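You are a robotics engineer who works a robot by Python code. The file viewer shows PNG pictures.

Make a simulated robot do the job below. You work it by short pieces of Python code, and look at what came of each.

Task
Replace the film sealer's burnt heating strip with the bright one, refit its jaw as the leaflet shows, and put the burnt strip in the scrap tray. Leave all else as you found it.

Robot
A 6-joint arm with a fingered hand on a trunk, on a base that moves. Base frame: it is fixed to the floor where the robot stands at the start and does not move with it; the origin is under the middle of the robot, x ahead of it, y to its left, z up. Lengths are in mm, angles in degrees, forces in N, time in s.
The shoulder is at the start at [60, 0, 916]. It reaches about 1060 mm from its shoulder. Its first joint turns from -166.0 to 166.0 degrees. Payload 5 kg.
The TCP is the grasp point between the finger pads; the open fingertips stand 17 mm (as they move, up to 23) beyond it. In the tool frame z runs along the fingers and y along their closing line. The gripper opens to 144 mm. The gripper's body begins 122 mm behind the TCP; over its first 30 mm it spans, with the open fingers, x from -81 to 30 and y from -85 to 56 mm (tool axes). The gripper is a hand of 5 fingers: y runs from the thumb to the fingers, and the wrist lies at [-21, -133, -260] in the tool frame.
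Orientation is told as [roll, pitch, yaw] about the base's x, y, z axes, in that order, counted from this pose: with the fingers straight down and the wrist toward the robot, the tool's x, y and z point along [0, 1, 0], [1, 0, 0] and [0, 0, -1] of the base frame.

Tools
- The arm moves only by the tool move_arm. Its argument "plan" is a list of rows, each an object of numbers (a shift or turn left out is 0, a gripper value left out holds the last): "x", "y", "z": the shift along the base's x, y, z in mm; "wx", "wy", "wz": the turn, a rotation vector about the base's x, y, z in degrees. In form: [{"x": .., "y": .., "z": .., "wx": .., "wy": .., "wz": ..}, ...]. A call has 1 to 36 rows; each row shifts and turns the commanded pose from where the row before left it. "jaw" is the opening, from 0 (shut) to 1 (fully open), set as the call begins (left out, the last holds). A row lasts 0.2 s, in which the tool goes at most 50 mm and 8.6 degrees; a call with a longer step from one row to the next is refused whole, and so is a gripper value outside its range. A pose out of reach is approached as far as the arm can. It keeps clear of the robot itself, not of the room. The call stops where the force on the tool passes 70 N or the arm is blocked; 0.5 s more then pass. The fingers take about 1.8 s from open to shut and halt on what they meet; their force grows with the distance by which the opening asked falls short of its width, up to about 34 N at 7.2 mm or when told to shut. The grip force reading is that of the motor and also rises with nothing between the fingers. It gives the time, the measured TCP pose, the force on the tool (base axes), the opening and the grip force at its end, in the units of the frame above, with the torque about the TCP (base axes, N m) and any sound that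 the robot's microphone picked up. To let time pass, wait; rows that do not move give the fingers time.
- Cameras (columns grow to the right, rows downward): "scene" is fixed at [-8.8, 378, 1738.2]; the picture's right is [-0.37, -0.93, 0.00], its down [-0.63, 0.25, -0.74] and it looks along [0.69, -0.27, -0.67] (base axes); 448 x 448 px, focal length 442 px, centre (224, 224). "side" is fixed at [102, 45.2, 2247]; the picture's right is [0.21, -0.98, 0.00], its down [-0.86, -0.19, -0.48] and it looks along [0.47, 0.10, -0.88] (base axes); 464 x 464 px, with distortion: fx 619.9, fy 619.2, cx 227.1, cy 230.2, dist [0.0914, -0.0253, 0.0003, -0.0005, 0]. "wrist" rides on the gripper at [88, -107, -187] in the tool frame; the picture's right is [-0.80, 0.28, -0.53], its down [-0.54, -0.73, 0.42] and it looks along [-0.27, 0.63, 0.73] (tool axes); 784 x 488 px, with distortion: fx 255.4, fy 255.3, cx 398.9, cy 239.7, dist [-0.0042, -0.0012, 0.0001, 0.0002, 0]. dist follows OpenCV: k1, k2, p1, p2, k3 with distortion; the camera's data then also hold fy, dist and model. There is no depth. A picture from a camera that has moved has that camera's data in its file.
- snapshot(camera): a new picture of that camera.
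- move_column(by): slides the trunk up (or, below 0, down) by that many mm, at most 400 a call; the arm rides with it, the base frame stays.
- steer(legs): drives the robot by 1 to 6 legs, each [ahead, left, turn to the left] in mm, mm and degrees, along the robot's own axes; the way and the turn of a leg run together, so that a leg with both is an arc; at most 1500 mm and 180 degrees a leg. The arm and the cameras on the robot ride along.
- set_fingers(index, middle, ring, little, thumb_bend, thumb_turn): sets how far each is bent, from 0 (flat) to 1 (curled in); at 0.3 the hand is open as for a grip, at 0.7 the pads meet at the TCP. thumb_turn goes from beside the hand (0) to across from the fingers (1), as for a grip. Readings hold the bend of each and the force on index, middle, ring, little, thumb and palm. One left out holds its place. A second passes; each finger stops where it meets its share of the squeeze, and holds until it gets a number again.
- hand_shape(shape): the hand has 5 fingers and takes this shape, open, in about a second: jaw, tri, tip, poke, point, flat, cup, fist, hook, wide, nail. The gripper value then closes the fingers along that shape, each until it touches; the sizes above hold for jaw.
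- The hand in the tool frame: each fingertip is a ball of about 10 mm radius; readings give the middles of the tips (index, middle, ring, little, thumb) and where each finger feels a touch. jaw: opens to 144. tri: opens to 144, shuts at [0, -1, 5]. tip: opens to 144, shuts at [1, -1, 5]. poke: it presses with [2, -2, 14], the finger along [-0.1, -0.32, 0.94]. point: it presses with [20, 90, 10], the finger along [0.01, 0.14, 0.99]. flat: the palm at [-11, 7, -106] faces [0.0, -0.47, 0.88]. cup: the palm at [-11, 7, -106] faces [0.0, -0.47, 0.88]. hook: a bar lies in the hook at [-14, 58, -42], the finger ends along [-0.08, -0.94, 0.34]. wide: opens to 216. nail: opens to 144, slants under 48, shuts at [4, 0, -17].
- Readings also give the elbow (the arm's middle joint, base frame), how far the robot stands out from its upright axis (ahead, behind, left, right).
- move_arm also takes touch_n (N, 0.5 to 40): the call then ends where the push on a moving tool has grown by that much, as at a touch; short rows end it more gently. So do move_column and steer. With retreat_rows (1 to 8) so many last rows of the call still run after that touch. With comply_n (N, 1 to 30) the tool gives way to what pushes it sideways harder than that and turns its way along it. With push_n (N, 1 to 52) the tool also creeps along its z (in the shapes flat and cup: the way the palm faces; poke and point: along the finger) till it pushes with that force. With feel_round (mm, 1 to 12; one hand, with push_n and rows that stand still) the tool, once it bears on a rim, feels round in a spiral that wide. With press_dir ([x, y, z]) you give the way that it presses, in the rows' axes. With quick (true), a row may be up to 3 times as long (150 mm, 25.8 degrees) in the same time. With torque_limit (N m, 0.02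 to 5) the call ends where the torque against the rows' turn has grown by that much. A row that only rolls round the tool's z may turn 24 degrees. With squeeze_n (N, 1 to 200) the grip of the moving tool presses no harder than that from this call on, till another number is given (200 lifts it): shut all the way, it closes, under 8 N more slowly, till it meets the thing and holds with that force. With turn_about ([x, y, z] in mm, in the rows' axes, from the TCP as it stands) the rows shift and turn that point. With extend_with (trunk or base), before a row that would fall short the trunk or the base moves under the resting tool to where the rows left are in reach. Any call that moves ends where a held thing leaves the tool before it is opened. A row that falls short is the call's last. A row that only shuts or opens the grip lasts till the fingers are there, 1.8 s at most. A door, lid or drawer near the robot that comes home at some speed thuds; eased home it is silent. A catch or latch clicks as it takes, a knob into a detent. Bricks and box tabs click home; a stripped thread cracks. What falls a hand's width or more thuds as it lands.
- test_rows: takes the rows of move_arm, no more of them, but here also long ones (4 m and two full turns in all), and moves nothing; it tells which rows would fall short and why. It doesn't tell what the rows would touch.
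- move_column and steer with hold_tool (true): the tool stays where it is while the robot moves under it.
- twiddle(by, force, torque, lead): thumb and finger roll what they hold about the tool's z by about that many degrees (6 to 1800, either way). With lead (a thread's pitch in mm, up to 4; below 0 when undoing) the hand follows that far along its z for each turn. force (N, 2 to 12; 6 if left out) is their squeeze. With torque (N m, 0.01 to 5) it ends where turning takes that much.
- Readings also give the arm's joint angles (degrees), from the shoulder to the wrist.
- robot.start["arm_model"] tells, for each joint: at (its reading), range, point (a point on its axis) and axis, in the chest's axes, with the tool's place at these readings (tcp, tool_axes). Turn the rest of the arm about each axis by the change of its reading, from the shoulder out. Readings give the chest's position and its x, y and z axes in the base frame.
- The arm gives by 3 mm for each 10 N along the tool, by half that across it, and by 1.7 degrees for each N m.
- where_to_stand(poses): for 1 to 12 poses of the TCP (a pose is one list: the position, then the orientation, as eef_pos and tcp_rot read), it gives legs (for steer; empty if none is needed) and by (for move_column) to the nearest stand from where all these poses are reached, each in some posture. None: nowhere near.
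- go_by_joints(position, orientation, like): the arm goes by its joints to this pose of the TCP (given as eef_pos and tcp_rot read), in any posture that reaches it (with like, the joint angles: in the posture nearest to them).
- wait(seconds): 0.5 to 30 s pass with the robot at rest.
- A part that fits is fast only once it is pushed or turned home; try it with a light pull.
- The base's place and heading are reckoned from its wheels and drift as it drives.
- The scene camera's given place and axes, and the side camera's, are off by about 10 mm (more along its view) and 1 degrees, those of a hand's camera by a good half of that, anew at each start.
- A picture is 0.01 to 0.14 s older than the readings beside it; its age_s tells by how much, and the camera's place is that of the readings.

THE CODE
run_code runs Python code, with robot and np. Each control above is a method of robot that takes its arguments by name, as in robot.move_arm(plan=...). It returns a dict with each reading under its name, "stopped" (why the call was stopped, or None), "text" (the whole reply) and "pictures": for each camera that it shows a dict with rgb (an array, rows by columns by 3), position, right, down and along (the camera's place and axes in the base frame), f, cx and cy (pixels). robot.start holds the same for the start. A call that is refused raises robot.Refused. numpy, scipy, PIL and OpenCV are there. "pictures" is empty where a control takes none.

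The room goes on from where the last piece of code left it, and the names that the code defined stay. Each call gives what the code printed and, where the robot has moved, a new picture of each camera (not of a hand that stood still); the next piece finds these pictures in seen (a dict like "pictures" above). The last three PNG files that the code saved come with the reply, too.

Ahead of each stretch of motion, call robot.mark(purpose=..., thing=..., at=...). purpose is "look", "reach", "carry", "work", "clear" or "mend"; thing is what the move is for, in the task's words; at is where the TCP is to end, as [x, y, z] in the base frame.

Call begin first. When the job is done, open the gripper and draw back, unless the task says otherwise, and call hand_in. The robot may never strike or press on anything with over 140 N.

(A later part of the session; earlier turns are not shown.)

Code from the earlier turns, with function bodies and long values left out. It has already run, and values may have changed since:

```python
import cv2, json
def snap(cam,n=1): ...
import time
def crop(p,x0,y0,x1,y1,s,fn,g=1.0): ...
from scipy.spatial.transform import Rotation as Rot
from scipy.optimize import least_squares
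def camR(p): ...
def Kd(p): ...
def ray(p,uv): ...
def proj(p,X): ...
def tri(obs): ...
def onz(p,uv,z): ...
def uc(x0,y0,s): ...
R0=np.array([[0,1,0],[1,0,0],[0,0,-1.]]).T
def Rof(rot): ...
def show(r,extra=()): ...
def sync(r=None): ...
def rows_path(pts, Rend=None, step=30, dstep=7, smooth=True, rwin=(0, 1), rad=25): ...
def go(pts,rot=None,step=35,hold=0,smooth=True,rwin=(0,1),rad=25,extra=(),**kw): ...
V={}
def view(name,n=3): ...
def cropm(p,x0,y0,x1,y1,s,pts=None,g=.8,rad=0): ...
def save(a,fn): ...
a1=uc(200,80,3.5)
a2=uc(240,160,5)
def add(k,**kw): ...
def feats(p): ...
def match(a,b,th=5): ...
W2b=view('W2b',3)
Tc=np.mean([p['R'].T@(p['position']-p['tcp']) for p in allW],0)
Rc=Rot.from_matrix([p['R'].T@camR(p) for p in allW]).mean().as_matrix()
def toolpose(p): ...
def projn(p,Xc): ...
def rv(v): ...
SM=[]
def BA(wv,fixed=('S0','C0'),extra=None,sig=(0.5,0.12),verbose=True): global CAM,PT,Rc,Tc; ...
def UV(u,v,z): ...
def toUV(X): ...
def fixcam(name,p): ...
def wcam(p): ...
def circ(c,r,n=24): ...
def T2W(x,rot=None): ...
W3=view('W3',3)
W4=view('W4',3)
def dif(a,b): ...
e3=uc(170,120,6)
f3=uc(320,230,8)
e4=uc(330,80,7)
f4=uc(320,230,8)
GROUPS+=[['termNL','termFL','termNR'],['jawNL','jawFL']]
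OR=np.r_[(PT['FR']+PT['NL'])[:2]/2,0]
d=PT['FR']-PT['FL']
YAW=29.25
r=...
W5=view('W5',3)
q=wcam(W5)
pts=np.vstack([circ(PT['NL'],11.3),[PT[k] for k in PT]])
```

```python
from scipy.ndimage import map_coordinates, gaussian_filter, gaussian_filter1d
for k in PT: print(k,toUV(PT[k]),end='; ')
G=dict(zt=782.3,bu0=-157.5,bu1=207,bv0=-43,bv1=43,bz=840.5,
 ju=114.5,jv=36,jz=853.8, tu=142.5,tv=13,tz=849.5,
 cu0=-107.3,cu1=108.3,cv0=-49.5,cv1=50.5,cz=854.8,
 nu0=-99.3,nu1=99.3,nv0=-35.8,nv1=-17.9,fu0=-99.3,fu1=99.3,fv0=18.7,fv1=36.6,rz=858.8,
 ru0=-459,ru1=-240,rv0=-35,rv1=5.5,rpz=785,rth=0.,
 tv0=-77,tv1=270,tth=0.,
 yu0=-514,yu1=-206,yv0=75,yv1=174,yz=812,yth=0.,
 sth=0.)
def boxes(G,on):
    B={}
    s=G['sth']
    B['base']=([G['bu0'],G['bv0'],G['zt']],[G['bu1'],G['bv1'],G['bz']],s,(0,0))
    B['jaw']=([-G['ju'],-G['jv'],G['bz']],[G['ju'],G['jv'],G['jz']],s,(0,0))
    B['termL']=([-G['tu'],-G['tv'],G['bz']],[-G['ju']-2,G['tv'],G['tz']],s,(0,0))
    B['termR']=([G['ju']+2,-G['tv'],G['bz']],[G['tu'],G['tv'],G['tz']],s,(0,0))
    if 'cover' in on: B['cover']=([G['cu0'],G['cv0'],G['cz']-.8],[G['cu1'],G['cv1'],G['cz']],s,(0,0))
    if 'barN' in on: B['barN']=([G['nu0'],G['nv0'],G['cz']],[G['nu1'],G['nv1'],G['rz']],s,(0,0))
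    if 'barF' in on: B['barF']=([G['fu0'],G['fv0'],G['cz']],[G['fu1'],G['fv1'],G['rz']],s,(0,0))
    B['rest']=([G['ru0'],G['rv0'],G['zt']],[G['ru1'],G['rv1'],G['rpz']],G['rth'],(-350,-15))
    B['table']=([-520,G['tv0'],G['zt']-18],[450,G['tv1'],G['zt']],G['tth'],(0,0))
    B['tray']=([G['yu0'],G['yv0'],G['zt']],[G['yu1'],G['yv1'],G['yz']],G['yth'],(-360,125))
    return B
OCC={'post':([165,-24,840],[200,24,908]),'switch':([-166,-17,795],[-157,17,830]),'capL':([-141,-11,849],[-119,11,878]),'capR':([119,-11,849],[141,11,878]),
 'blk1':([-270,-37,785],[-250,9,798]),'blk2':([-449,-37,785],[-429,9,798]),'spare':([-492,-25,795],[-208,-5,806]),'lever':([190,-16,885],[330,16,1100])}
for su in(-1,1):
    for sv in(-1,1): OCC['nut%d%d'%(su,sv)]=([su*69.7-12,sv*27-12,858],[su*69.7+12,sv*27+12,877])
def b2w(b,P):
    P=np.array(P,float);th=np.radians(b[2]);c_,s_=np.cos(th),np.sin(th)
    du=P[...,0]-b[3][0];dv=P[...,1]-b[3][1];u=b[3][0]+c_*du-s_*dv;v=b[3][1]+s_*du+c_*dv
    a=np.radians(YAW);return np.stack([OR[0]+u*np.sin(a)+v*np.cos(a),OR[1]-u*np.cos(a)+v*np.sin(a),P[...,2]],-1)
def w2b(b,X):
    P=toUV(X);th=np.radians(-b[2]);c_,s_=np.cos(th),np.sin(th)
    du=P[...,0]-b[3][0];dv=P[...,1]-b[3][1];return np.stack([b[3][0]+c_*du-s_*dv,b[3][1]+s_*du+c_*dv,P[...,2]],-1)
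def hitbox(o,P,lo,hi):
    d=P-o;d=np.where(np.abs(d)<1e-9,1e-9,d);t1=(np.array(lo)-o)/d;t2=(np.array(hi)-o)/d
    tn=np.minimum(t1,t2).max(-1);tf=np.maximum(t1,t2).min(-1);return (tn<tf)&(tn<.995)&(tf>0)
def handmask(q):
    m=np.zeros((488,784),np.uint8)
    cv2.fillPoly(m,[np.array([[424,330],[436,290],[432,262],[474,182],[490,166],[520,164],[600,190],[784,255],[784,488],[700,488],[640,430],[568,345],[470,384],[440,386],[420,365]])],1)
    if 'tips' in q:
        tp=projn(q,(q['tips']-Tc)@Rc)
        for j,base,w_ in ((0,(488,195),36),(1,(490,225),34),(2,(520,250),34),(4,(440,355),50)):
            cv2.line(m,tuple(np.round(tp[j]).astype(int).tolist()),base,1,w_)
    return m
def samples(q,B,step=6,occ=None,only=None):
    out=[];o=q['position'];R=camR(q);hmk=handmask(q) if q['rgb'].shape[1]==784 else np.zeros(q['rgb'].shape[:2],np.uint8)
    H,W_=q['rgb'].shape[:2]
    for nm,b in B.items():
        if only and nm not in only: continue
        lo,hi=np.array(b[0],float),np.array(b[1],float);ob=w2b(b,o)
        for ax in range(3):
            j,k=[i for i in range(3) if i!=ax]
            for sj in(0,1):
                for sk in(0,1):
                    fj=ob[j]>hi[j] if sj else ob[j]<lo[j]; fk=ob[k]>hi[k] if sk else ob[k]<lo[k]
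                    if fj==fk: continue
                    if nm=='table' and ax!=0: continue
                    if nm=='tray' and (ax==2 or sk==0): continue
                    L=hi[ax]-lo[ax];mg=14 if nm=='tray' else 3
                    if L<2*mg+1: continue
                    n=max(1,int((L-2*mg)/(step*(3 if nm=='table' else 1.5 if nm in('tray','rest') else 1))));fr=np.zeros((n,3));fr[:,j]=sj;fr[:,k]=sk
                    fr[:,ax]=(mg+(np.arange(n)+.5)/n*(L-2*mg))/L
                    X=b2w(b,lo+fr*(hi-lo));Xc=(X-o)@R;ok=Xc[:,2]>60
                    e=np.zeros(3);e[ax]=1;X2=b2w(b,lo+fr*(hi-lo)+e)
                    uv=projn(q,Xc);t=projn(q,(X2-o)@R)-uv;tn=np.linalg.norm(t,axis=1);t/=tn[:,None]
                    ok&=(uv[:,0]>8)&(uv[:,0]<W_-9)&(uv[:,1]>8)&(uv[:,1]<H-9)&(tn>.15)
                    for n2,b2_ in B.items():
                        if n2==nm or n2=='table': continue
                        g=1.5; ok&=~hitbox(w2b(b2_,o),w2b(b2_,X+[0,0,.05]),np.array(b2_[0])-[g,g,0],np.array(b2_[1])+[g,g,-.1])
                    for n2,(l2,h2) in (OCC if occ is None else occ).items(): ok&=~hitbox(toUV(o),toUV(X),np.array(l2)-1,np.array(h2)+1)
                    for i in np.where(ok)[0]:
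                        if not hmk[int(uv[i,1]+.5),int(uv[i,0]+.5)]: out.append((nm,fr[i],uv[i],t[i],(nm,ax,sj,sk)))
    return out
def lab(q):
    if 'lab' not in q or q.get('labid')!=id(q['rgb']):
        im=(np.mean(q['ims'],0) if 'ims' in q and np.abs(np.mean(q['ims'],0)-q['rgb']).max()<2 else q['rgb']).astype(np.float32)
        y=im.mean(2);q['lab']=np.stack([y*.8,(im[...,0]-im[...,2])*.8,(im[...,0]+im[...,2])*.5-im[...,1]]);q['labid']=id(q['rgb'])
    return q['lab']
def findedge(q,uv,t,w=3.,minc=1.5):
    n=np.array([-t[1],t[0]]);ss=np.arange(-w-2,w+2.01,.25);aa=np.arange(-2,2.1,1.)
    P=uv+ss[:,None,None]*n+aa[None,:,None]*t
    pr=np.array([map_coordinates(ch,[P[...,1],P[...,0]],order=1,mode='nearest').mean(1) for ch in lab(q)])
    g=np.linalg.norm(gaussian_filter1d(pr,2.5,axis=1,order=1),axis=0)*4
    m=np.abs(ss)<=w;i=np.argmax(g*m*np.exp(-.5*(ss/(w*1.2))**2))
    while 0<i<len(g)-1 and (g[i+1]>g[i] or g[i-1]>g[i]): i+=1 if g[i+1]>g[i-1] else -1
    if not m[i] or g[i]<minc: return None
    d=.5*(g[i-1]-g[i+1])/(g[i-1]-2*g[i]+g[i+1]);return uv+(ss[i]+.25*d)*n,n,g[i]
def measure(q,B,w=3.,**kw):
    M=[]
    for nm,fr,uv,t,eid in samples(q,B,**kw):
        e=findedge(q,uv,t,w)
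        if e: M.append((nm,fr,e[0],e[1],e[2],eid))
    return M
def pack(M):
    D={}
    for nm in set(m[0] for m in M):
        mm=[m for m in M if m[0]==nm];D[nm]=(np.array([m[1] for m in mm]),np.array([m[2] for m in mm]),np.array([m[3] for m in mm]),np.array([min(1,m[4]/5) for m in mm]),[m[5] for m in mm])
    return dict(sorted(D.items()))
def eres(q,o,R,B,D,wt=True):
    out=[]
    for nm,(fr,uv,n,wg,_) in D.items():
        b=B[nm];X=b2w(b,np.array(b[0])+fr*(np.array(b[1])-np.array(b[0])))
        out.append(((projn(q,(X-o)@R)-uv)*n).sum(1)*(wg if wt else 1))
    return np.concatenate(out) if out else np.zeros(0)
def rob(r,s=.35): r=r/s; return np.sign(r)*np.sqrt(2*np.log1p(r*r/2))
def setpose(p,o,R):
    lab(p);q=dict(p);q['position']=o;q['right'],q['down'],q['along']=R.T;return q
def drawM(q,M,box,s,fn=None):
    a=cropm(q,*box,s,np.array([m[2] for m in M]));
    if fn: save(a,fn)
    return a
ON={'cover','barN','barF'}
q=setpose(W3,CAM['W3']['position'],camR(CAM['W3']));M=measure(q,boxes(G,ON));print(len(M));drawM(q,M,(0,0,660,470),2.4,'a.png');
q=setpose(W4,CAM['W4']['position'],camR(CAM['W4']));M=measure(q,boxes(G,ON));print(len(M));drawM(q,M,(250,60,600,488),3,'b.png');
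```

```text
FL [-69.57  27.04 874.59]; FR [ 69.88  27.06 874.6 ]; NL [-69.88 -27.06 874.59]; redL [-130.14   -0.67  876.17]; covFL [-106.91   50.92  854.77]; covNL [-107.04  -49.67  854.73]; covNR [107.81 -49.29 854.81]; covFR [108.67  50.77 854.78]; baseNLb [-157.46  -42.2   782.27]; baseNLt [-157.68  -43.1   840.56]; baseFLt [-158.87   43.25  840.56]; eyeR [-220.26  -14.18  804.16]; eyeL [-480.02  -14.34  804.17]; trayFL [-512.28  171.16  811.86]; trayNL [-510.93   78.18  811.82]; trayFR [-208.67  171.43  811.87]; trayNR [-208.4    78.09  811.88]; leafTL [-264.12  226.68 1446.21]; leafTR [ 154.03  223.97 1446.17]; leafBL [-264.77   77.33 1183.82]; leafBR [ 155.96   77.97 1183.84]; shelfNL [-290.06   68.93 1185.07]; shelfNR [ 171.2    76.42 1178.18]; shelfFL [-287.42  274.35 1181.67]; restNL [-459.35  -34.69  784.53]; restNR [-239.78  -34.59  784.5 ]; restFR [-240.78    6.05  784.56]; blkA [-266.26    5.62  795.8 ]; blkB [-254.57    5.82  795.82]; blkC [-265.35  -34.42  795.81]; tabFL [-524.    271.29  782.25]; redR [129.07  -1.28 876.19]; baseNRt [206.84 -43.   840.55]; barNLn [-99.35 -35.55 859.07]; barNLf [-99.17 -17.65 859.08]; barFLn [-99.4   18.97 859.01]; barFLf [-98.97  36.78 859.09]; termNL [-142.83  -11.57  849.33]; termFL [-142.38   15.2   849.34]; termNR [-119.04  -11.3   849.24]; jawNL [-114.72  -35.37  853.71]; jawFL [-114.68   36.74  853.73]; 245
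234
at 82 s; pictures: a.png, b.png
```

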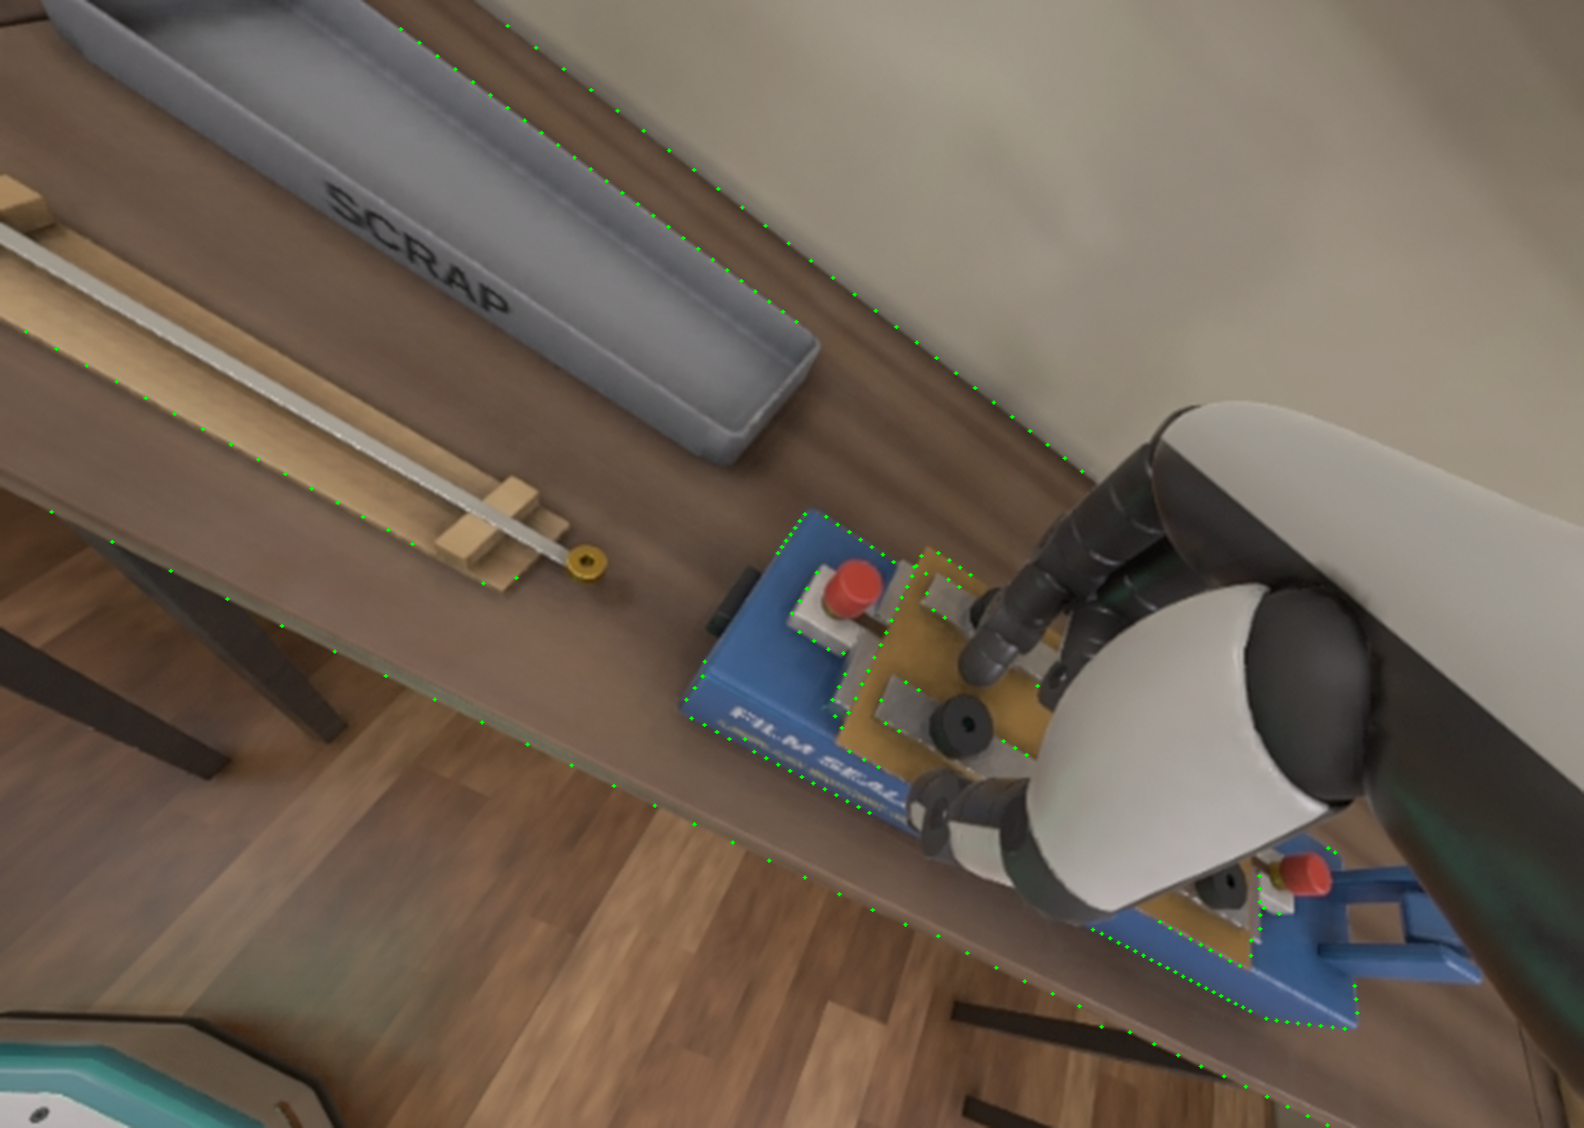

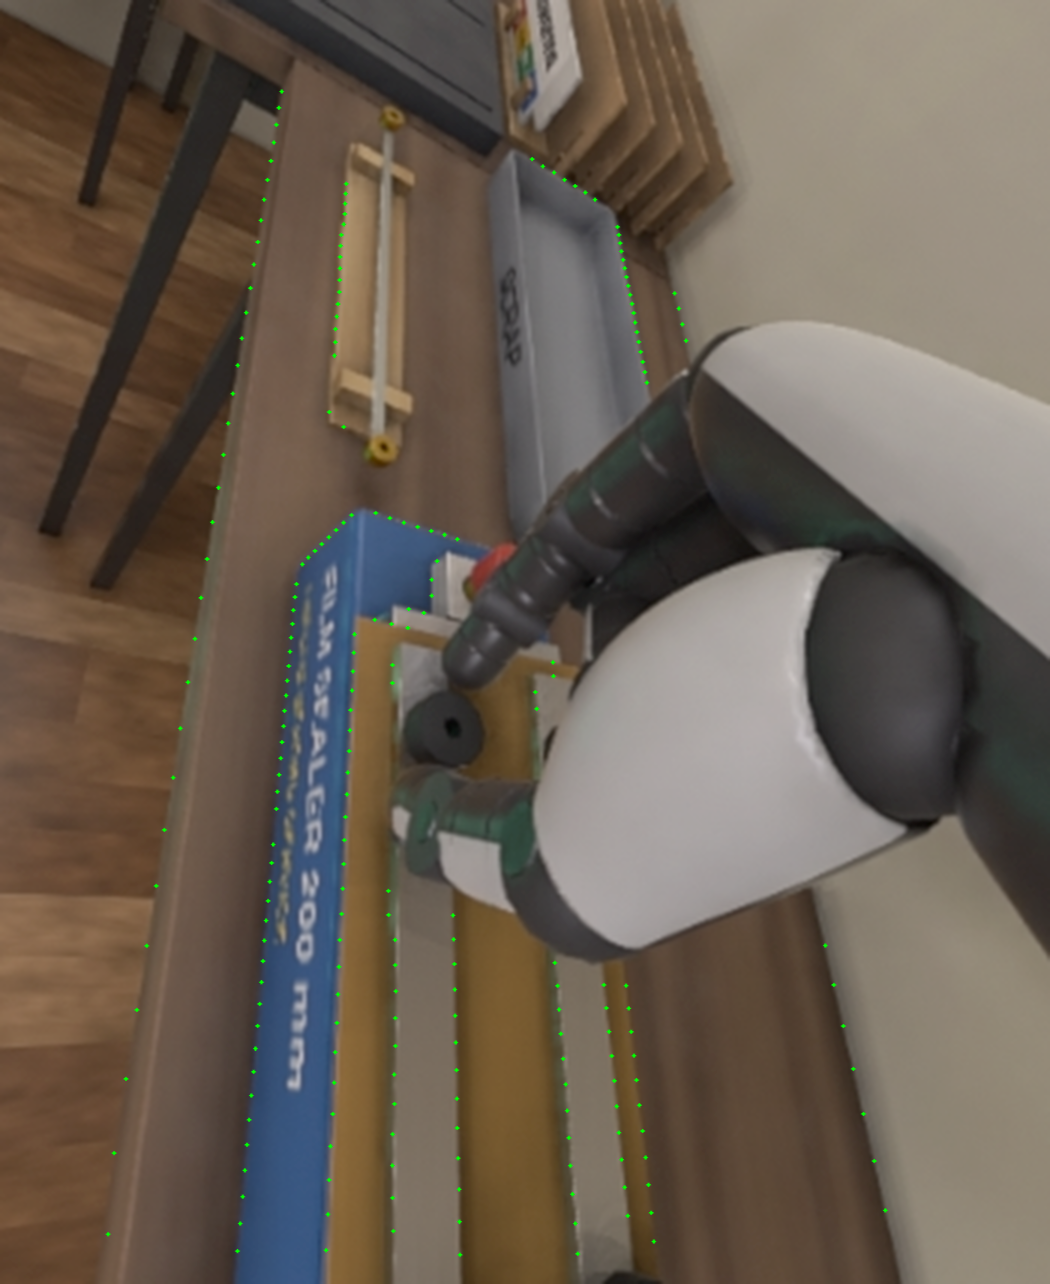

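```python
G['tth']=0;TT={'t':22.}
_boxes=boxes
def boxes(G,on):
    B=_boxes(G,on);b=B['table'];b[0][2]=G['zt']-G.get('tthk',22.);return B
G['tthk']=20.
def jointfit(views,ons,prior,iters=3,keys=None,gs=1.5):
    keys=keys or list(G);G0=dict(G);Q={v:setpose(V[v],prior[v][0],prior[v][1]) for v in views}
    x=np.zeros(len(keys)+6*len(views))
    sg=np.array([.3 if k.endswith('th') else 4 if k[0] in 'ty' and k not in('tu','tv','tz') else gs for k in keys])
    def un(x):
        g=dict(G0);g.update({k:G0[k]+x[i] for i,k in enumerate(keys)})
        ps={v:(prior[v][0]+x[len(keys)+6*j:][:3],rv(x[len(keys)+6*j+3:][:3])@prior[v][1]) for j,v in enumerate(views)};return g,ps
    for it in range(iters):
        g,ps=un(x);D={v:pack(measure(setpose(V[v],*ps[v]),boxes(g,ons[v]),w=3 if it==0 else 1.8)) for v in views}
        def f(x):
            g,ps=un(x);rr=[rob(eres(V[v],*ps[v],boxes(g,ons[v]),D[v]))*.5 for v in views]
            return np.concatenate(rr+[x[:len(keys)]/sg]+[x[len(keys)+6*j:][:6]/np.repeat(prior[v][2],3) for j,v in enumerate(views)])
        x=least_squares(f,x,method='lm',max_nfev=15*len(x)).x
    g,ps=un(x);G.update(g)
    for j,v in enumerate(views):
        e=eres(V[v],*ps[v],boxes(g,ons[v]),D[v],False);print(v,x[len(keys)+6*j:][:6],len(e),'mad',np.median(np.abs(e)).round(2));CAM[v]=setpose(V[v],*ps[v])
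    print({k:round(float(G[k]),2) for k in keys})
views=['W0','W1','W2','W3','W4','W5']
prior={v:(CAM[v]['position'],camR(CAM[v]),(.4,.08)) for v in views[:5]};q=wcam(W5);prior['W5']=(q['position'],camR(q),(1.5,.3))
t=time.time();jointfit(views,{v:ON for v in views},prior);print(time.time()-t)
def cam2tool(q):
    R=camR(q)@Rc.T;return q['position']-R@Tc,R
def rotof(R): return Rot.from_matrix(R@R0.T).as_euler('xyz',degrees=True)
for v in views:
    p,R=cam2tool(CAM[v]);print(v,p-V[v]['tcp'],rotof(R)-rotof(V[v]['R']))
def cylpts(q,c,r,h,n=40):
    # outline of an upright cylinder, top centre c
    a=np.linspace(0,2*np.pi,n,endpoint=False);nr=np.c_[np.cos(a),np.sin(a),0*a];X=np.array(c)+r*nr
    front=((q['position']-X)*nr).sum(1)>0
    return nr,front
def fitcyl(q,c0,r0,h0,free='uvz',skip=None,w=2.5,fr=False,usemask=True,show_=None):
    x=np.r_[c0,r0,h0].astype(float);x0=x.copy();o=q['position'];R=camR(q)
    sg=np.array([3 if 'u' in free else 1e-3,3 if 'v' in free else 1e-3,3 if 'z' in free else 1e-3,1 if 'r' in free else 1e-3,3 if 'h' in free else 1e-3])
    def P(x,nr,front): return x[:3]+x[3]*nr-np.outer(front*x[4],[0,0,1])
    tp=projn(q,(q['tips'][[0,4]]-Tc)@Rc) if 'tips' in q else np.zeros((2,2));hk=handmask(q)
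    for it in range(3):
        nr,front=cylpts(q,x[:3],x[3],x[4]);X=P(x,nr,front);uv=projn(q,(X-o)@R);t=projn(q,(X+np.cross([0,0,1],nr)*.1-o)@R)-uv;t/=np.linalg.norm(t,axis=1)[:,None]
        mm=[]
        for i in range(len(X)):
            if usemask and hk[int(uv[i,1]),int(uv[i,0])]: continue
            if skip and skip(uv[i],front[i]): continue
            e=findedge(q,uv[i],t[i],w if it==0 else 1.5,2.)
            if e: mm.append((i,e[0],e[1]))
        I=[m[0] for m in mm];U=np.array([m[1] for m in mm]);N=np.array([m[2] for m in mm])
        f=lambda x:np.r_[rob(((projn(q,(P(x,nr[I],front[I])-o)@R)-U)*N).sum(1),.3),(x-x0)/sg]
        x=least_squares(f,x,method='lm',x_scale=sg).x
    fitcyl.U=U;fitcyl.X=P(x,nr,front)
    return x,len(I),np.median(np.abs(f(x)[:len(I)]))*.3
V['W2b']=W2b;CAM['W2b']=setpose(W2b,CAM['W2']['position'],camR(CAM['W2']))
for v in ['W0','W1','W2b','W3','W4']:
    print(v,*fitcyl(CAM[v],PT['NL'],11.3,9,'uvrh'),'|',*fitcyl(CAM[v],PT['NL'],11.3,9,'zrh'))
```

```text
W0 [-0.09  0.   -0.06 -0.04  0.02 -0.02] 359 mad 0.12
W1 [ 0.07 -0.04 -0.39 -0.05  0.02 -0.01] 280 mad 0.1
W2 [ 0.08 -0.06 -0.07 -0.03  0.03 -0.01] 291 mad 0.1
W3 [-0.19 -0.32  0.01 -0.    0.01 -0.01] 246 mad 0.1
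W4 [-0.38  0.19  0.37  0.01 -0.01  0.04] 232 mad 0.14
W5 [-1.6   1.1  -0.86 -0.01 -0.13 -0.03] 216 mad 0.13
{'zt': 783.83, 'bu0': -159.61, 'bu1': 210.08, 'bv0': -43.8, 'bv1': 44.08, 'bz': 839.32, 'ju': 113.81, 'jv': 35.25, 'jz': 855.68, 'tu': 142.28, 'tv': 11.93, 'tz': 849.5, 'cu0': -107.59, 'cu1': 107.78, 'cv0': -50.35, 'cv1': 49.69, 'cz': 855.59, 'nu0': -98.72, 'nu1': 99.3, 'nv0': -34.38, 'nv1': -17.38, 'fu0': -98.83, 'fu1': 99.3, 'fv0': 21.05, 'fv1': 37.29, 'rz': 858.72, 'ru0': -459.0, 'ru1': -240.07, 'rv0': -34.69, 'rv1': 5.1, 'rpz': 784.83, 'rth': -0.07, 'tv0': -75.01, 'tv1': 270.87, 'tth': -0.0, 'yu0': -512.63, 'yu1': -206.0, 'yv0': 75.0, 'yv1': 172.75, 'yz': 812.97, 'yth': -0.03, 'sth': 0.02, 'tthk': 26.66}
37.949856758117676
W0 [-0.5  -0.65 -0.66] [-0.12  0.03  0.04]
W1 [0.61 0.21 0.15] [-0.    0.08  0.04]
W2 [ 0.32  0.22 -0.33] [-0.03  0.09 -0.09]
W3 [-0.91 -1.05  0.03] [ 0.07 -0.07  0.04]
W4 [-0.36  0.72  0.63] [-0.04 -0.03  0.  ]
W5 [-1.11  1.04 -0.76] [-0.11  0.08  0.02]
W0 [640.88  47.83 874.59  10.97   9.63] 40 0.05148327717894782 | [641.09  48.07 874.3   10.97   9.65] 40 0.12597963804080978
W1 [640.93  47.97 874.59  11.02   8.98] 40 0.04393643195895397 | [641.09  48.07 874.44  10.98   9.13] 40 0.0799928814301761
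W2b [640.93  47.81 874.59  11.11   9.87] 24 0.059201016350756946 | [641.09  48.07 874.89  10.77  10.86] 25 0.05814582704362921
W3 [641.01  47.58 874.59  10.92  10.33] 22 0.03656199953261398 | [641.09  48.07 874.34  11.3    8.99] 22 0.1417311833141148
W4 [641.36  48.01 874.59  11.3    9.69] 12 0.05159974202064733 | [641.09  48.07 875.19  11.06  10.23] 13 0.07632438525355226
at 82 s; pictures: none, as the robot has not moved
```

```python
NUT=np.array([640.93,47.8,874.5])
ims=[]
for v,sk in (('W0',None),('W2b',None),('W3',None),('W4',lambda uv,f:uv[1]>312.5 or uv[1]<291),('W5',lambda uv,f:uv[1]>308 or uv[1]<297)):
    print(v,*fitcyl(CAM[v],NUT,11,10,'uv',sk,usemask=False),'|',*fitcyl(CAM[v],NUT,11,10,'z',sk,usemask=False))
    c_=proj(CAM[v],NUT).astype(int);ims.append(cropm(CAM[v],c_[0]-22,c_[1]-18,c_[0]+18,c_[1]+20,10,fitcyl.U,g=.55))
save(np.vstack([np.hstack(ims[:3]),np.hstack(ims[2:])]),'a.png')
```

```text
W0 [641.04  47.82 874.5   11.    10.  ] 40 0.0629282987230995 | [640.93  47.8  874.63  11.    10.  ] 40 0.05337734833248119
W2b [641.1   47.95 874.5   11.    10.  ] 40 0.07538223573741626 | [640.93  47.8  874.71  11.    10.  ] 40 0.10485874951968895
W3 [641.09  47.7  874.5   11.    10.  ] 40 0.06674076933102026 | [640.93  47.8  874.75  11.    10.  ] 40 0.0632348664133003
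W4 [641.39  48.26 874.5   11.    10.  ] 25 0.194335807155999 | [640.93  47.8  875.39  11.    10.  ] 26 0.15731854583950625
W5 [641.24  48.47 874.5   11.    10.  ] 12 0.054138612642605964 | [640.93  47.8  875.51  11.    10.  ] 12 0.08129871350638807
at 82 s; pictures: a.png
```

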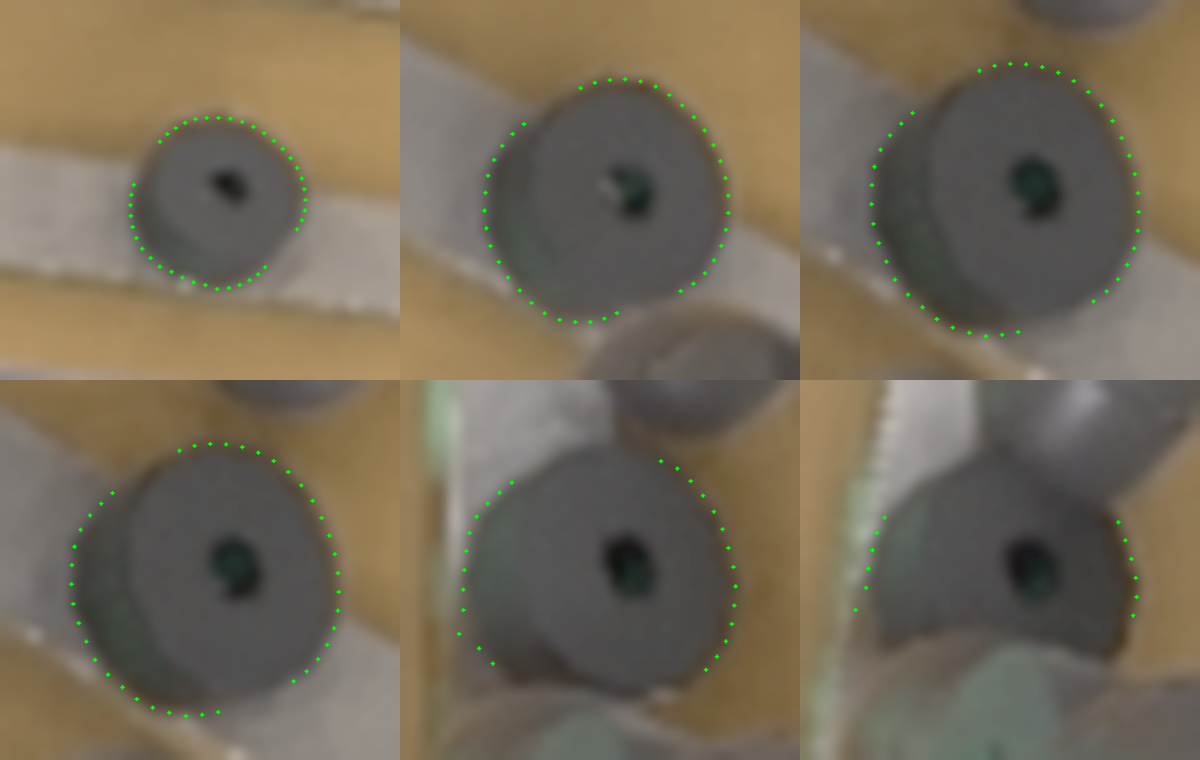

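```python
AM=robot.start['arm_model'];JI=[0,1,3,4,5,6]
def fk(qq,chest=np.array([0,0,916.4])):
    R=np.eye(3);t=np.zeros(3);pts=[]
    for j in range(7):
        p=np.array(AM['point'][j]);pts.append(R@p+t+chest)
        if j==2: continue
        a=np.array(AM['axis'][j]);Rj=rv(a/np.linalg.norm(a)*(qq[j]-AM['at'][j]))
        t=R@(p-Rj@p)+t;R=R@Rj
    return R@np.array(AM['tcp'])+t+chest,R@np.array(AM['tool_axes']).T,pts
def ik(p,R,q0,chest=np.array([0,0,916.4])):
    def f(x):
        qq=np.zeros(7);qq[JI]=x;P,Rr,_=fk(qq,chest);return np.r_[P-p,Rot.from_matrix(Rr@R.T).as_rotvec(degrees=True)*3]
    s_=least_squares(f,np.array(q0)[JI],method='lm');qq=np.zeros(7);qq[JI]=s_.x;return qq,s_.cost
print(fk([7.8, 30.8, 0.0, 73.4, 3.1, 105.7, -145.6])[0])
for nm,(u,v) in dict(NL=(-70,-27),FR=(70,27),capR=(130,0)).items():
  for dz in (0,-100):
    print(nm,dz)
    ch=np.array([0,0,916.4+dz]);q0=[4.1,5.3,0,103.1,15.2,49.8,-61.4];out={}
    for ys in (range(30,121,15),range(15,-76,-15)):
        qq=q0
        for y in ys:
            qq,c_=ik(UV(u,v,877),Rof([0,0,y]),qq,ch);out[y]=(qq[JI].round(),toUV(fk(qq,ch)[2][5]).round(),round(c_,1))
    for y in sorted(out): print('  ',y,*out[y])
```

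```text
[641.53  48.8  879.27]
NL 0
   -75 [-18.  19.  90. -65.  91.  77.] [-204.  -15. 1137.] 0.0
   -60 [-17.  14.  97. -62.  77.  72.] [-203.  -50. 1137.] 0.0
   -45 [-15.   9. 103. -57.  64.  63.] [-193.  -84. 1137.] 0.0
   -30 [-12.   6. 108. -49.  50.  50.] [-174. -113. 1137.] 0.0
   -15 [ -8.   3. 110. -35.  39.  30.] [-148. -137. 1137.] 0.0
   0 [ -3.   3. 111. -13.  34.  -2.] [-117. -154. 1137.] 0.0
   15 [  1.   5. 109.   9.  37. -38.] [ -82. -161. 1137.] 0.0
   30 [  4.   8. 106.  20.  46. -67.] [ -47. -160. 1137.] 0.0
   45 [  7.  12. 100.  23.  58. -88.] [ -13. -150. 1137.] 0.0
   60 [   8.   17.   93.   20.   72. -105.] [  16. -131. 1137.] 0.0
   75 [   9.   23.   86.   14.   85. -121.] [  40. -105. 1137.] 0.0
   90 [   8.   28.   77.    7.   99. -136.] [  57.  -74. 1137.] 0.0
   105 [   7.   34.   68.   -3.  113. -152.] [  64.  -39. 1137.] 0.0
   120 [   5.   40.   59.  -16.  128. -170.] [  63.   -4. 1137.] 0.0
NL -100
   -75 [-18.  17.  79. -70. 105.  63.] [-204.  -15. 1137.] 0.0
   -60 [-17.  11.  87. -64.  90.  58.] [-203.  -50. 1137.] 0.0
   -45 [-15.   6.  93. -57.  77.  49.] [-193.  -84. 1137.] 0.0
   -30 [-12.   3.  97. -47.  64.  36.] [-174. -113. 1137.] 0.0
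   -15 [ -8.   0. 100. -33.  55.  17.] [-148. -137. 1137.] 0.0
   0 [ -3.  -0. 100. -16.  50.  -8.] [-117. -154. 1137.] 0.0
   15 [  1.   1.  99.  -0.  52. -36.] [ -82. -161. 1137.] 0.0
   30 [  4.   5.  95.   9.  60. -61.] [ -47. -160. 1137.] 0.0
   45 [  7.   9.  90.  13.  72. -83.] [ -13. -150. 1137.] 0.0
   60 [   8.   15.   83.   12.   85. -101.] [  16. -131. 1137.] 0.0
   75 [   9.   21.   74.    7.   99. -118.] [  40. -105. 1137.] 0.0
   90 [   8.   27.   65.   -1.  114. -135.] [  57.  -74. 1137.] 0.0
   105 [   7.   34.   54.  -13.  131. -155.] [  64.  -39. 1137.] 0.0
   120 [   5.   42.   42.  -33.  155. -181.] [  63.   -4. 1137.] 0.0
FR 0
   -75 [ -7.  35.  66. -65.  90.  64.] [ -64.   39. 1137.] 0.0
   -60 [ -5.  30.  75. -59.  75.  58.] [ -63.    4. 1137.] 0.0
   -45 [ -3.  25.  82. -51.  61.  49.] [ -53.  -30. 1137.] 0.0
   -30 [ -0.  22.  86. -40.  49.  33.] [ -34.  -59. 1137.] 0.0
   -15 [  3.  21.  88. -23.  41.   9.] [  -8.  -83. 1137.] 0.0
   0 [  7.  22.  87.  -3.  40. -22.] [  23. -100. 1137.] 0.0
   15 [ 10.  24.  84.  11.  47. -51.] [  58. -107. 1137.] 0.0
   30 [ 13.  28.  78.  16.  58. -74.] [  93. -106. 1137.] 0.0
   45 [ 14.  34.  69.  16.  72. -92.] [ 127.  -96. 1137.] 0.0
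   60 [  15.   41.   58.   11.   88. -109.] [ 156.  -77. 1137.] 0.0
   75 [  15.   50.   43.    3.  107. -125.] [ 180.  -51. 1137.] 0.0
   90 [  14.   67.   12.  -13.  136. -146.] [ 194.  -24. 1137.] 3.3
   105 [  13.   67.   12.  -21.  144. -164.] [ 184.  -15. 1139.] 178.2
   120 [  12.   67.   12.  -32.  153. -185.] [ 169.   -3. 1143.] 553.1
FR -100
   -75 [ -7.  36.  52. -70. 105.  49.] [ -64.   39. 1137.] 0.0
   -60 [ -5.  29.  63. -61.  88.  45.] [ -63.    4. 1137.] 0.0
   -45 [ -3.  23.  70. -51.  74.  36.] [ -53.  -30. 1137.] 0.0
   -30 [ -0.  20.  75. -39.  63.  21.] [ -34.  -59. 1137.] 0.0
   -15 [  3.  19.  77. -24.  56.   1.] [  -8.  -83. 1137.] 0.0
   0 [  7.  20.  76.  -9.  56. -24.] [  23. -100. 1137.] 0.0
   15 [ 10.  22.  72.   2.  62. -49.] [  58. -107. 1137.] 0.0
   30 [ 13.  27.  65.   7.  73. -70.] [  93. -106. 1137.] 0.0
   45 [ 14.  34.  55.   7.  87. -89.] [ 127.  -96. 1137.] 0.0
   60 [  15.   43.   41.    3.  105. -107.] [ 156.  -77. 1137.] 0.0
   75 [  15.   59.   12.   -9.  131. -126.] [ 176.  -58. 1136.] 9.5
   90 [  15.   59.   12.  -13.  138. -143.] [ 174.  -54. 1133.] 234.9
   105 [  14.   59.   12.  -21.  146. -162.] [ 166.  -47. 1134.] 731.9
   120 [  12.   59.   12.  -33.  156. -184.] [ 151.  -36. 1137.] 1409.3
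capR 0
   -75 [ -1.  36.  66. -63.  86.  61.] [  -4.   12. 1137.] 0.0
   -60 [  1.  30.  75. -56.  71.  54.] [  -3.  -23. 1137.] 0.0
   -45 [  3.  26.  81. -47.  57.  43.] [   7.  -57. 1137.] 0.0
   -30 [  6.  24.  84. -34.  46.  25.] [  26.  -86. 1137.] 0.0
   -15 [ 10.  23.  85. -16.  41.  -2.] [  52. -110. 1137.] 0.0
   0 [ 13.  24.  83.   2.  43. -32.] [  83. -127. 1137.] 0.0
   15 [ 16.  28.  78.  13.  52. -59.] [ 118. -134. 1137.] 0.0
   30 [ 18.  32.  71.  16.  64. -80.] [ 153. -133. 1137.] 0.0
   45 [ 20.  39.  61.  14.  79. -98.] [ 187. -123. 1137.] 0.0
   60 [  20.   47.   48.    8.   96. -114.] [ 216. -104. 1137.] 0.0
   75 [  20.   61.   23.   -4.  121. -131.] [ 240.  -78. 1137.] 0.0
   90 [  19.   67.   12.  -13.  135. -150.] [ 238.  -69. 1137.] 114.6
   105 [  18.   67.   12.  -21.  142. -168.] [ 227.  -59. 1140.] 479.5
   120 [  16.   66.   12.  -33.  151. -188.] [ 211.  -44. 1145.] 990.7
capR -100
   -75 [ -1.  36.  51. -67. 101.  46.] [  -4.   12. 1137.] 0.0
   -60 [  1.  29.  62. -58.  84.  41.] [  -3.  -23. 1137.] 0.0
   -45 [  3.  25.  69. -47.  71.  30.] [   7.  -57. 1137.] 0.0
   -30 [  6.  22.  73. -34.  61.  14.] [  26.  -86. 1137.] 0.0
   -15 [ 10.  21.  73. -19.  57.  -8.] [  52. -110. 1137.] 0.0
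   0 [ 13.  23.  71.  -5.  59. -33.] [  83. -127. 1137.] 0.0
   15 [ 16.  26.  66.   4.  66. -56.] [ 118. -134. 1137.] 0.0
   30 [ 18.  32.  58.   7.  79. -77.] [ 153. -133. 1137.] 0.0
   45 [ 20.  40.  45.   5.  95. -95.] [ 187. -123. 1137.] 0.0
   60 [  20.   56.   18.   -4.  120. -113.] [ 216. -104. 1137.] 0.0
   75 [  20.   59.   12.   -8.  130. -130.] [ 220. -102. 1133.] 140.9
   90 [  20.   60.   12.  -13.  137. -147.] [ 216.  -98. 1131.] 579.5
   105 [  19.   59.   12.  -21.  145. -166.] [ 207.  -88. 1134.] 1260.7
   120 [  17.   59.   12.  -33.  154. -188.] [ 191.  -74. 1138.] 2064.6
at 82 s; pictures: none, as the robot has not moved
```

```python
def track(p,on=None,sig=(1.5,.25),occ=None,verbose=True,only=None):
    q=wcam(p);o0,R0_=q['position'],camR(q);B=boxes(G,ON if on is None else on);x=np.zeros(6)
    for w_ in (4,2.2,1.5):
        D=pack(measure(setpose(p,o0+x[:3],rv(x[3:])@R0_),B,w=w_,occ=occ,only=only))
        f=lambda x:np.r_[rob(eres(p,o0+x[:3],rv(x[3:])@R0_,B,D),.8 if w_>3 else .3)*.5,x/np.repeat(sig,3)]
        x=least_squares(f,x,method='lm').x
    q=setpose(p,o0+x[:3],rv(x[3:])@R0_);e=eres(p,q['position'],camR(q),B,D,False)
    q['P'],q['Rt']=cam2tool(q);q['D']=D
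    if verbose: print('  track uv',toUV(q['P']),'rot',rotof(q['Rt']),'vs read',q['P']-p['tcp'],'n',len(e),'mad',np.median(np.abs(e)).round(2),'out',(np.abs(e)>.7).mean().round(2))
    return q
def look(name='last',n=2,**kw):
    q=track(view(name,n),**kw);CAM[name]=q;return q
def ease(n):
    t=np.linspace(0,1,n+1)
    v=np.clip(np.minimum(t,1-t)*n/2.5,0,1);v=(v[1:]+v[:-1])/2+.05;return v/v.sum()
def turnrows(dy,peak,d=(0,0,0),tilt=(0,0)):
    n=2
    while abs(dy)*ease(n).max()>peak: n+=1
    return [dict(x=float(d[0]*e),y=float(d[1]*e),z=float(d[2]*e),wx=float(tilt[0]*e),wy=float(tilt[1]*e),wz=float(dy*e)) for e in ease(n)]
def mv(rows,extra=(),**kw):
    r=robot.move_arm(plan=rows,**kw);show(r,extra);return r
q=track(W5)
PIN=np.array([0.3,-1.4,0])
tg=np.r_[NUT[:2],878.3]-T2W(PIN,[0,0,-60]);d=tg-q['P'];print(d)
robot.mark(purpose='work',thing='near-left black nut',at=tg.tolist())
rows=[dict(z=-2.5),dict(wx=1.5,wy=1.0,x=float(d[0]),y=float(d[1]))]+turnrows(-170,15)
r=mv(rows,jaw=0.215,extra=['fingertips','joint angles']);q=look('W6');print(tg-q['P'])
```

```text
track uv [-71.63 -25.87 878.32] rot [ -1.61  -0.92 110.22] vs read [-1.13  1.07 -0.78] n 215 mad 0.12 out 0.01
[ 0.1  -3.74 -0.02]
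t 85.8 pos [642.2, 46.2, 879.7] rot [-0.9, -2.8, -59.7] F [-0.1, 0.2, 0.6] M [-0.03, 0.01, -0.01] open 32.5 ff 0.1 [0.0, 0.0, 0.1, 0.1, 0.1, 0.1] stop None
   > joints allow a turn about the tool's z of: [80.0, -60.0]
   fingertips [[-0.1, 25.3, 6.8], [-13.0, -5.9, -66.9], [-36.0, -9.6, -78.7], [-51.4, -10.7, -88.1], [0.1, -27.2, 3.7]]
   joint angles [-18.2, 13.9, 0.0, 97.8, -65.5, 78.7, 72.7]
  track uv [-67.29 -26.77 880.34] rot [ -1.45  -2.56 -59.54] vs read [ 0.41 -0.25  0.64] n 186 mad 0.24 out 0.35
[-1.23  0.49 -2.04]
at 86 s; pictures: scene, wrist, side
```

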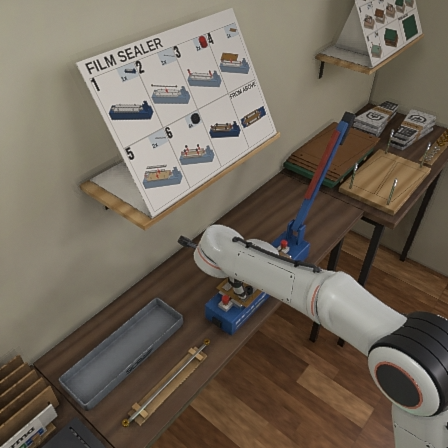

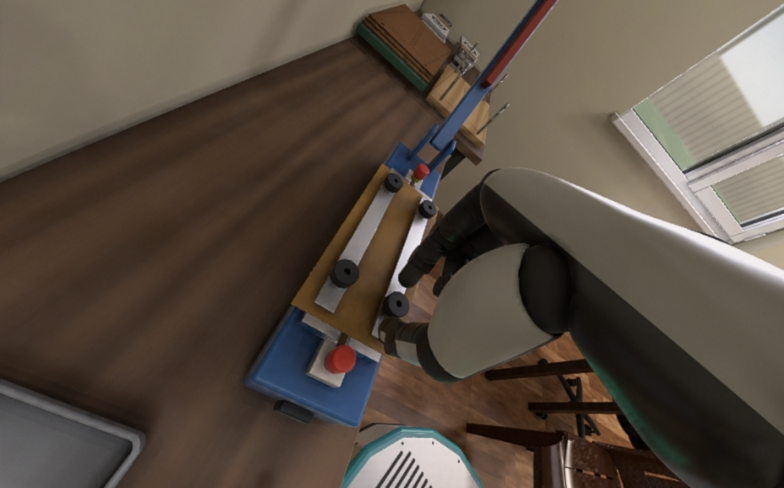

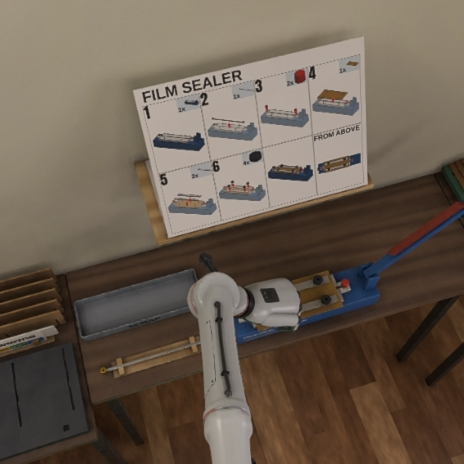

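```python
def drawD(q,box,s,on=None,fn='a.png'):
    B=boxes(G,ON if on is None else on);a=cropm(q,*box,s);e=eres(q,q['position'],camR(q),B,q['D'],False)
    U=np.vstack([d[1] for d in q['D'].values()])
    for u_,e_ in zip(U,e): cv2.circle(a,(int((u_[0]-box[0]+.5)*s),int((u_[1]-box[1]+.5)*s)),2,(0,255,0) if abs(e_)<.7 else (255,0,255),-1)
    save(a,fn)
drawD(q,(200,100,500,450),3.5)
def estat(q,on=None):
    B=boxes(G,ON if on is None else on);e=eres(q,q['position'],camR(q),B,q['D'],False);ids=sum([d[4] for d in q['D'].values()],[])
    for i in sorted(set(ids)):
        m=np.array([j==i for j in ids]);print(i,m.sum(),np.median(e[m]).round(2),e[m].std().round(2),end=' | ')
estat(q)
```

```text
('barF', 0, 0, 1) 5 -1.39 0.03 | ('barF', 0, 1, 0) 19 -0.12 0.16 | ('barF', 1, 0, 0) 1 -0.82 0.0 | ('barN', 0, 0, 1) 5 -0.9 0.09 | ('barN', 0, 1, 0) 14 -1.01 0.19 | ('base', 0, 0, 1) 19 0.13 0.12 | ('base', 0, 1, 0) 12 1.37 0.17 | ('base', 1, 0, 0) 5 -0.06 0.03 | ('base', 1, 1, 1) 4 0.38 0.32 | ('base', 2, 0, 0) 8 0.84 0.32 | ('base', 2, 1, 1) 8 0.01 0.7 | ('cover', 0, 0, 1) 2 1.23 0.29 | ('cover', 0, 1, 0) 10 1.68 0.05 | ('cover', 1, 0, 0) 15 0.2 0.19 | ('cover', 1, 1, 1) 6 -0.01 0.24 | ('jaw', 0, 0, 1) 1 0.88 0.0 | ('jaw', 0, 1, 0) 1 0.3 0.0 | ('jaw', 1, 0, 0) 4 0.49 0.38 | ('jaw', 1, 1, 1) 4 -0.09 0.1 | ('rest', 0, 0, 1) 1 -0.59 0.0 | ('table', 0, 0, 1) 6 1.12 0.37 | ('table', 0, 1, 1) 30 0.01 0.05 | ('termL', 0, 1, 0) 1 -1.14 0.0 | ('termL', 1, 0, 0) 2 0.14 0.11 | ('termL', 2, 0, 0) 1 0.01 0.0 | ('termL', 2, 1, 1) 1 -0.69 0.0 | ('termR', 2, 1, 1) 1 0.58 0.0 |
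at 86 s; pictures: a.png
```

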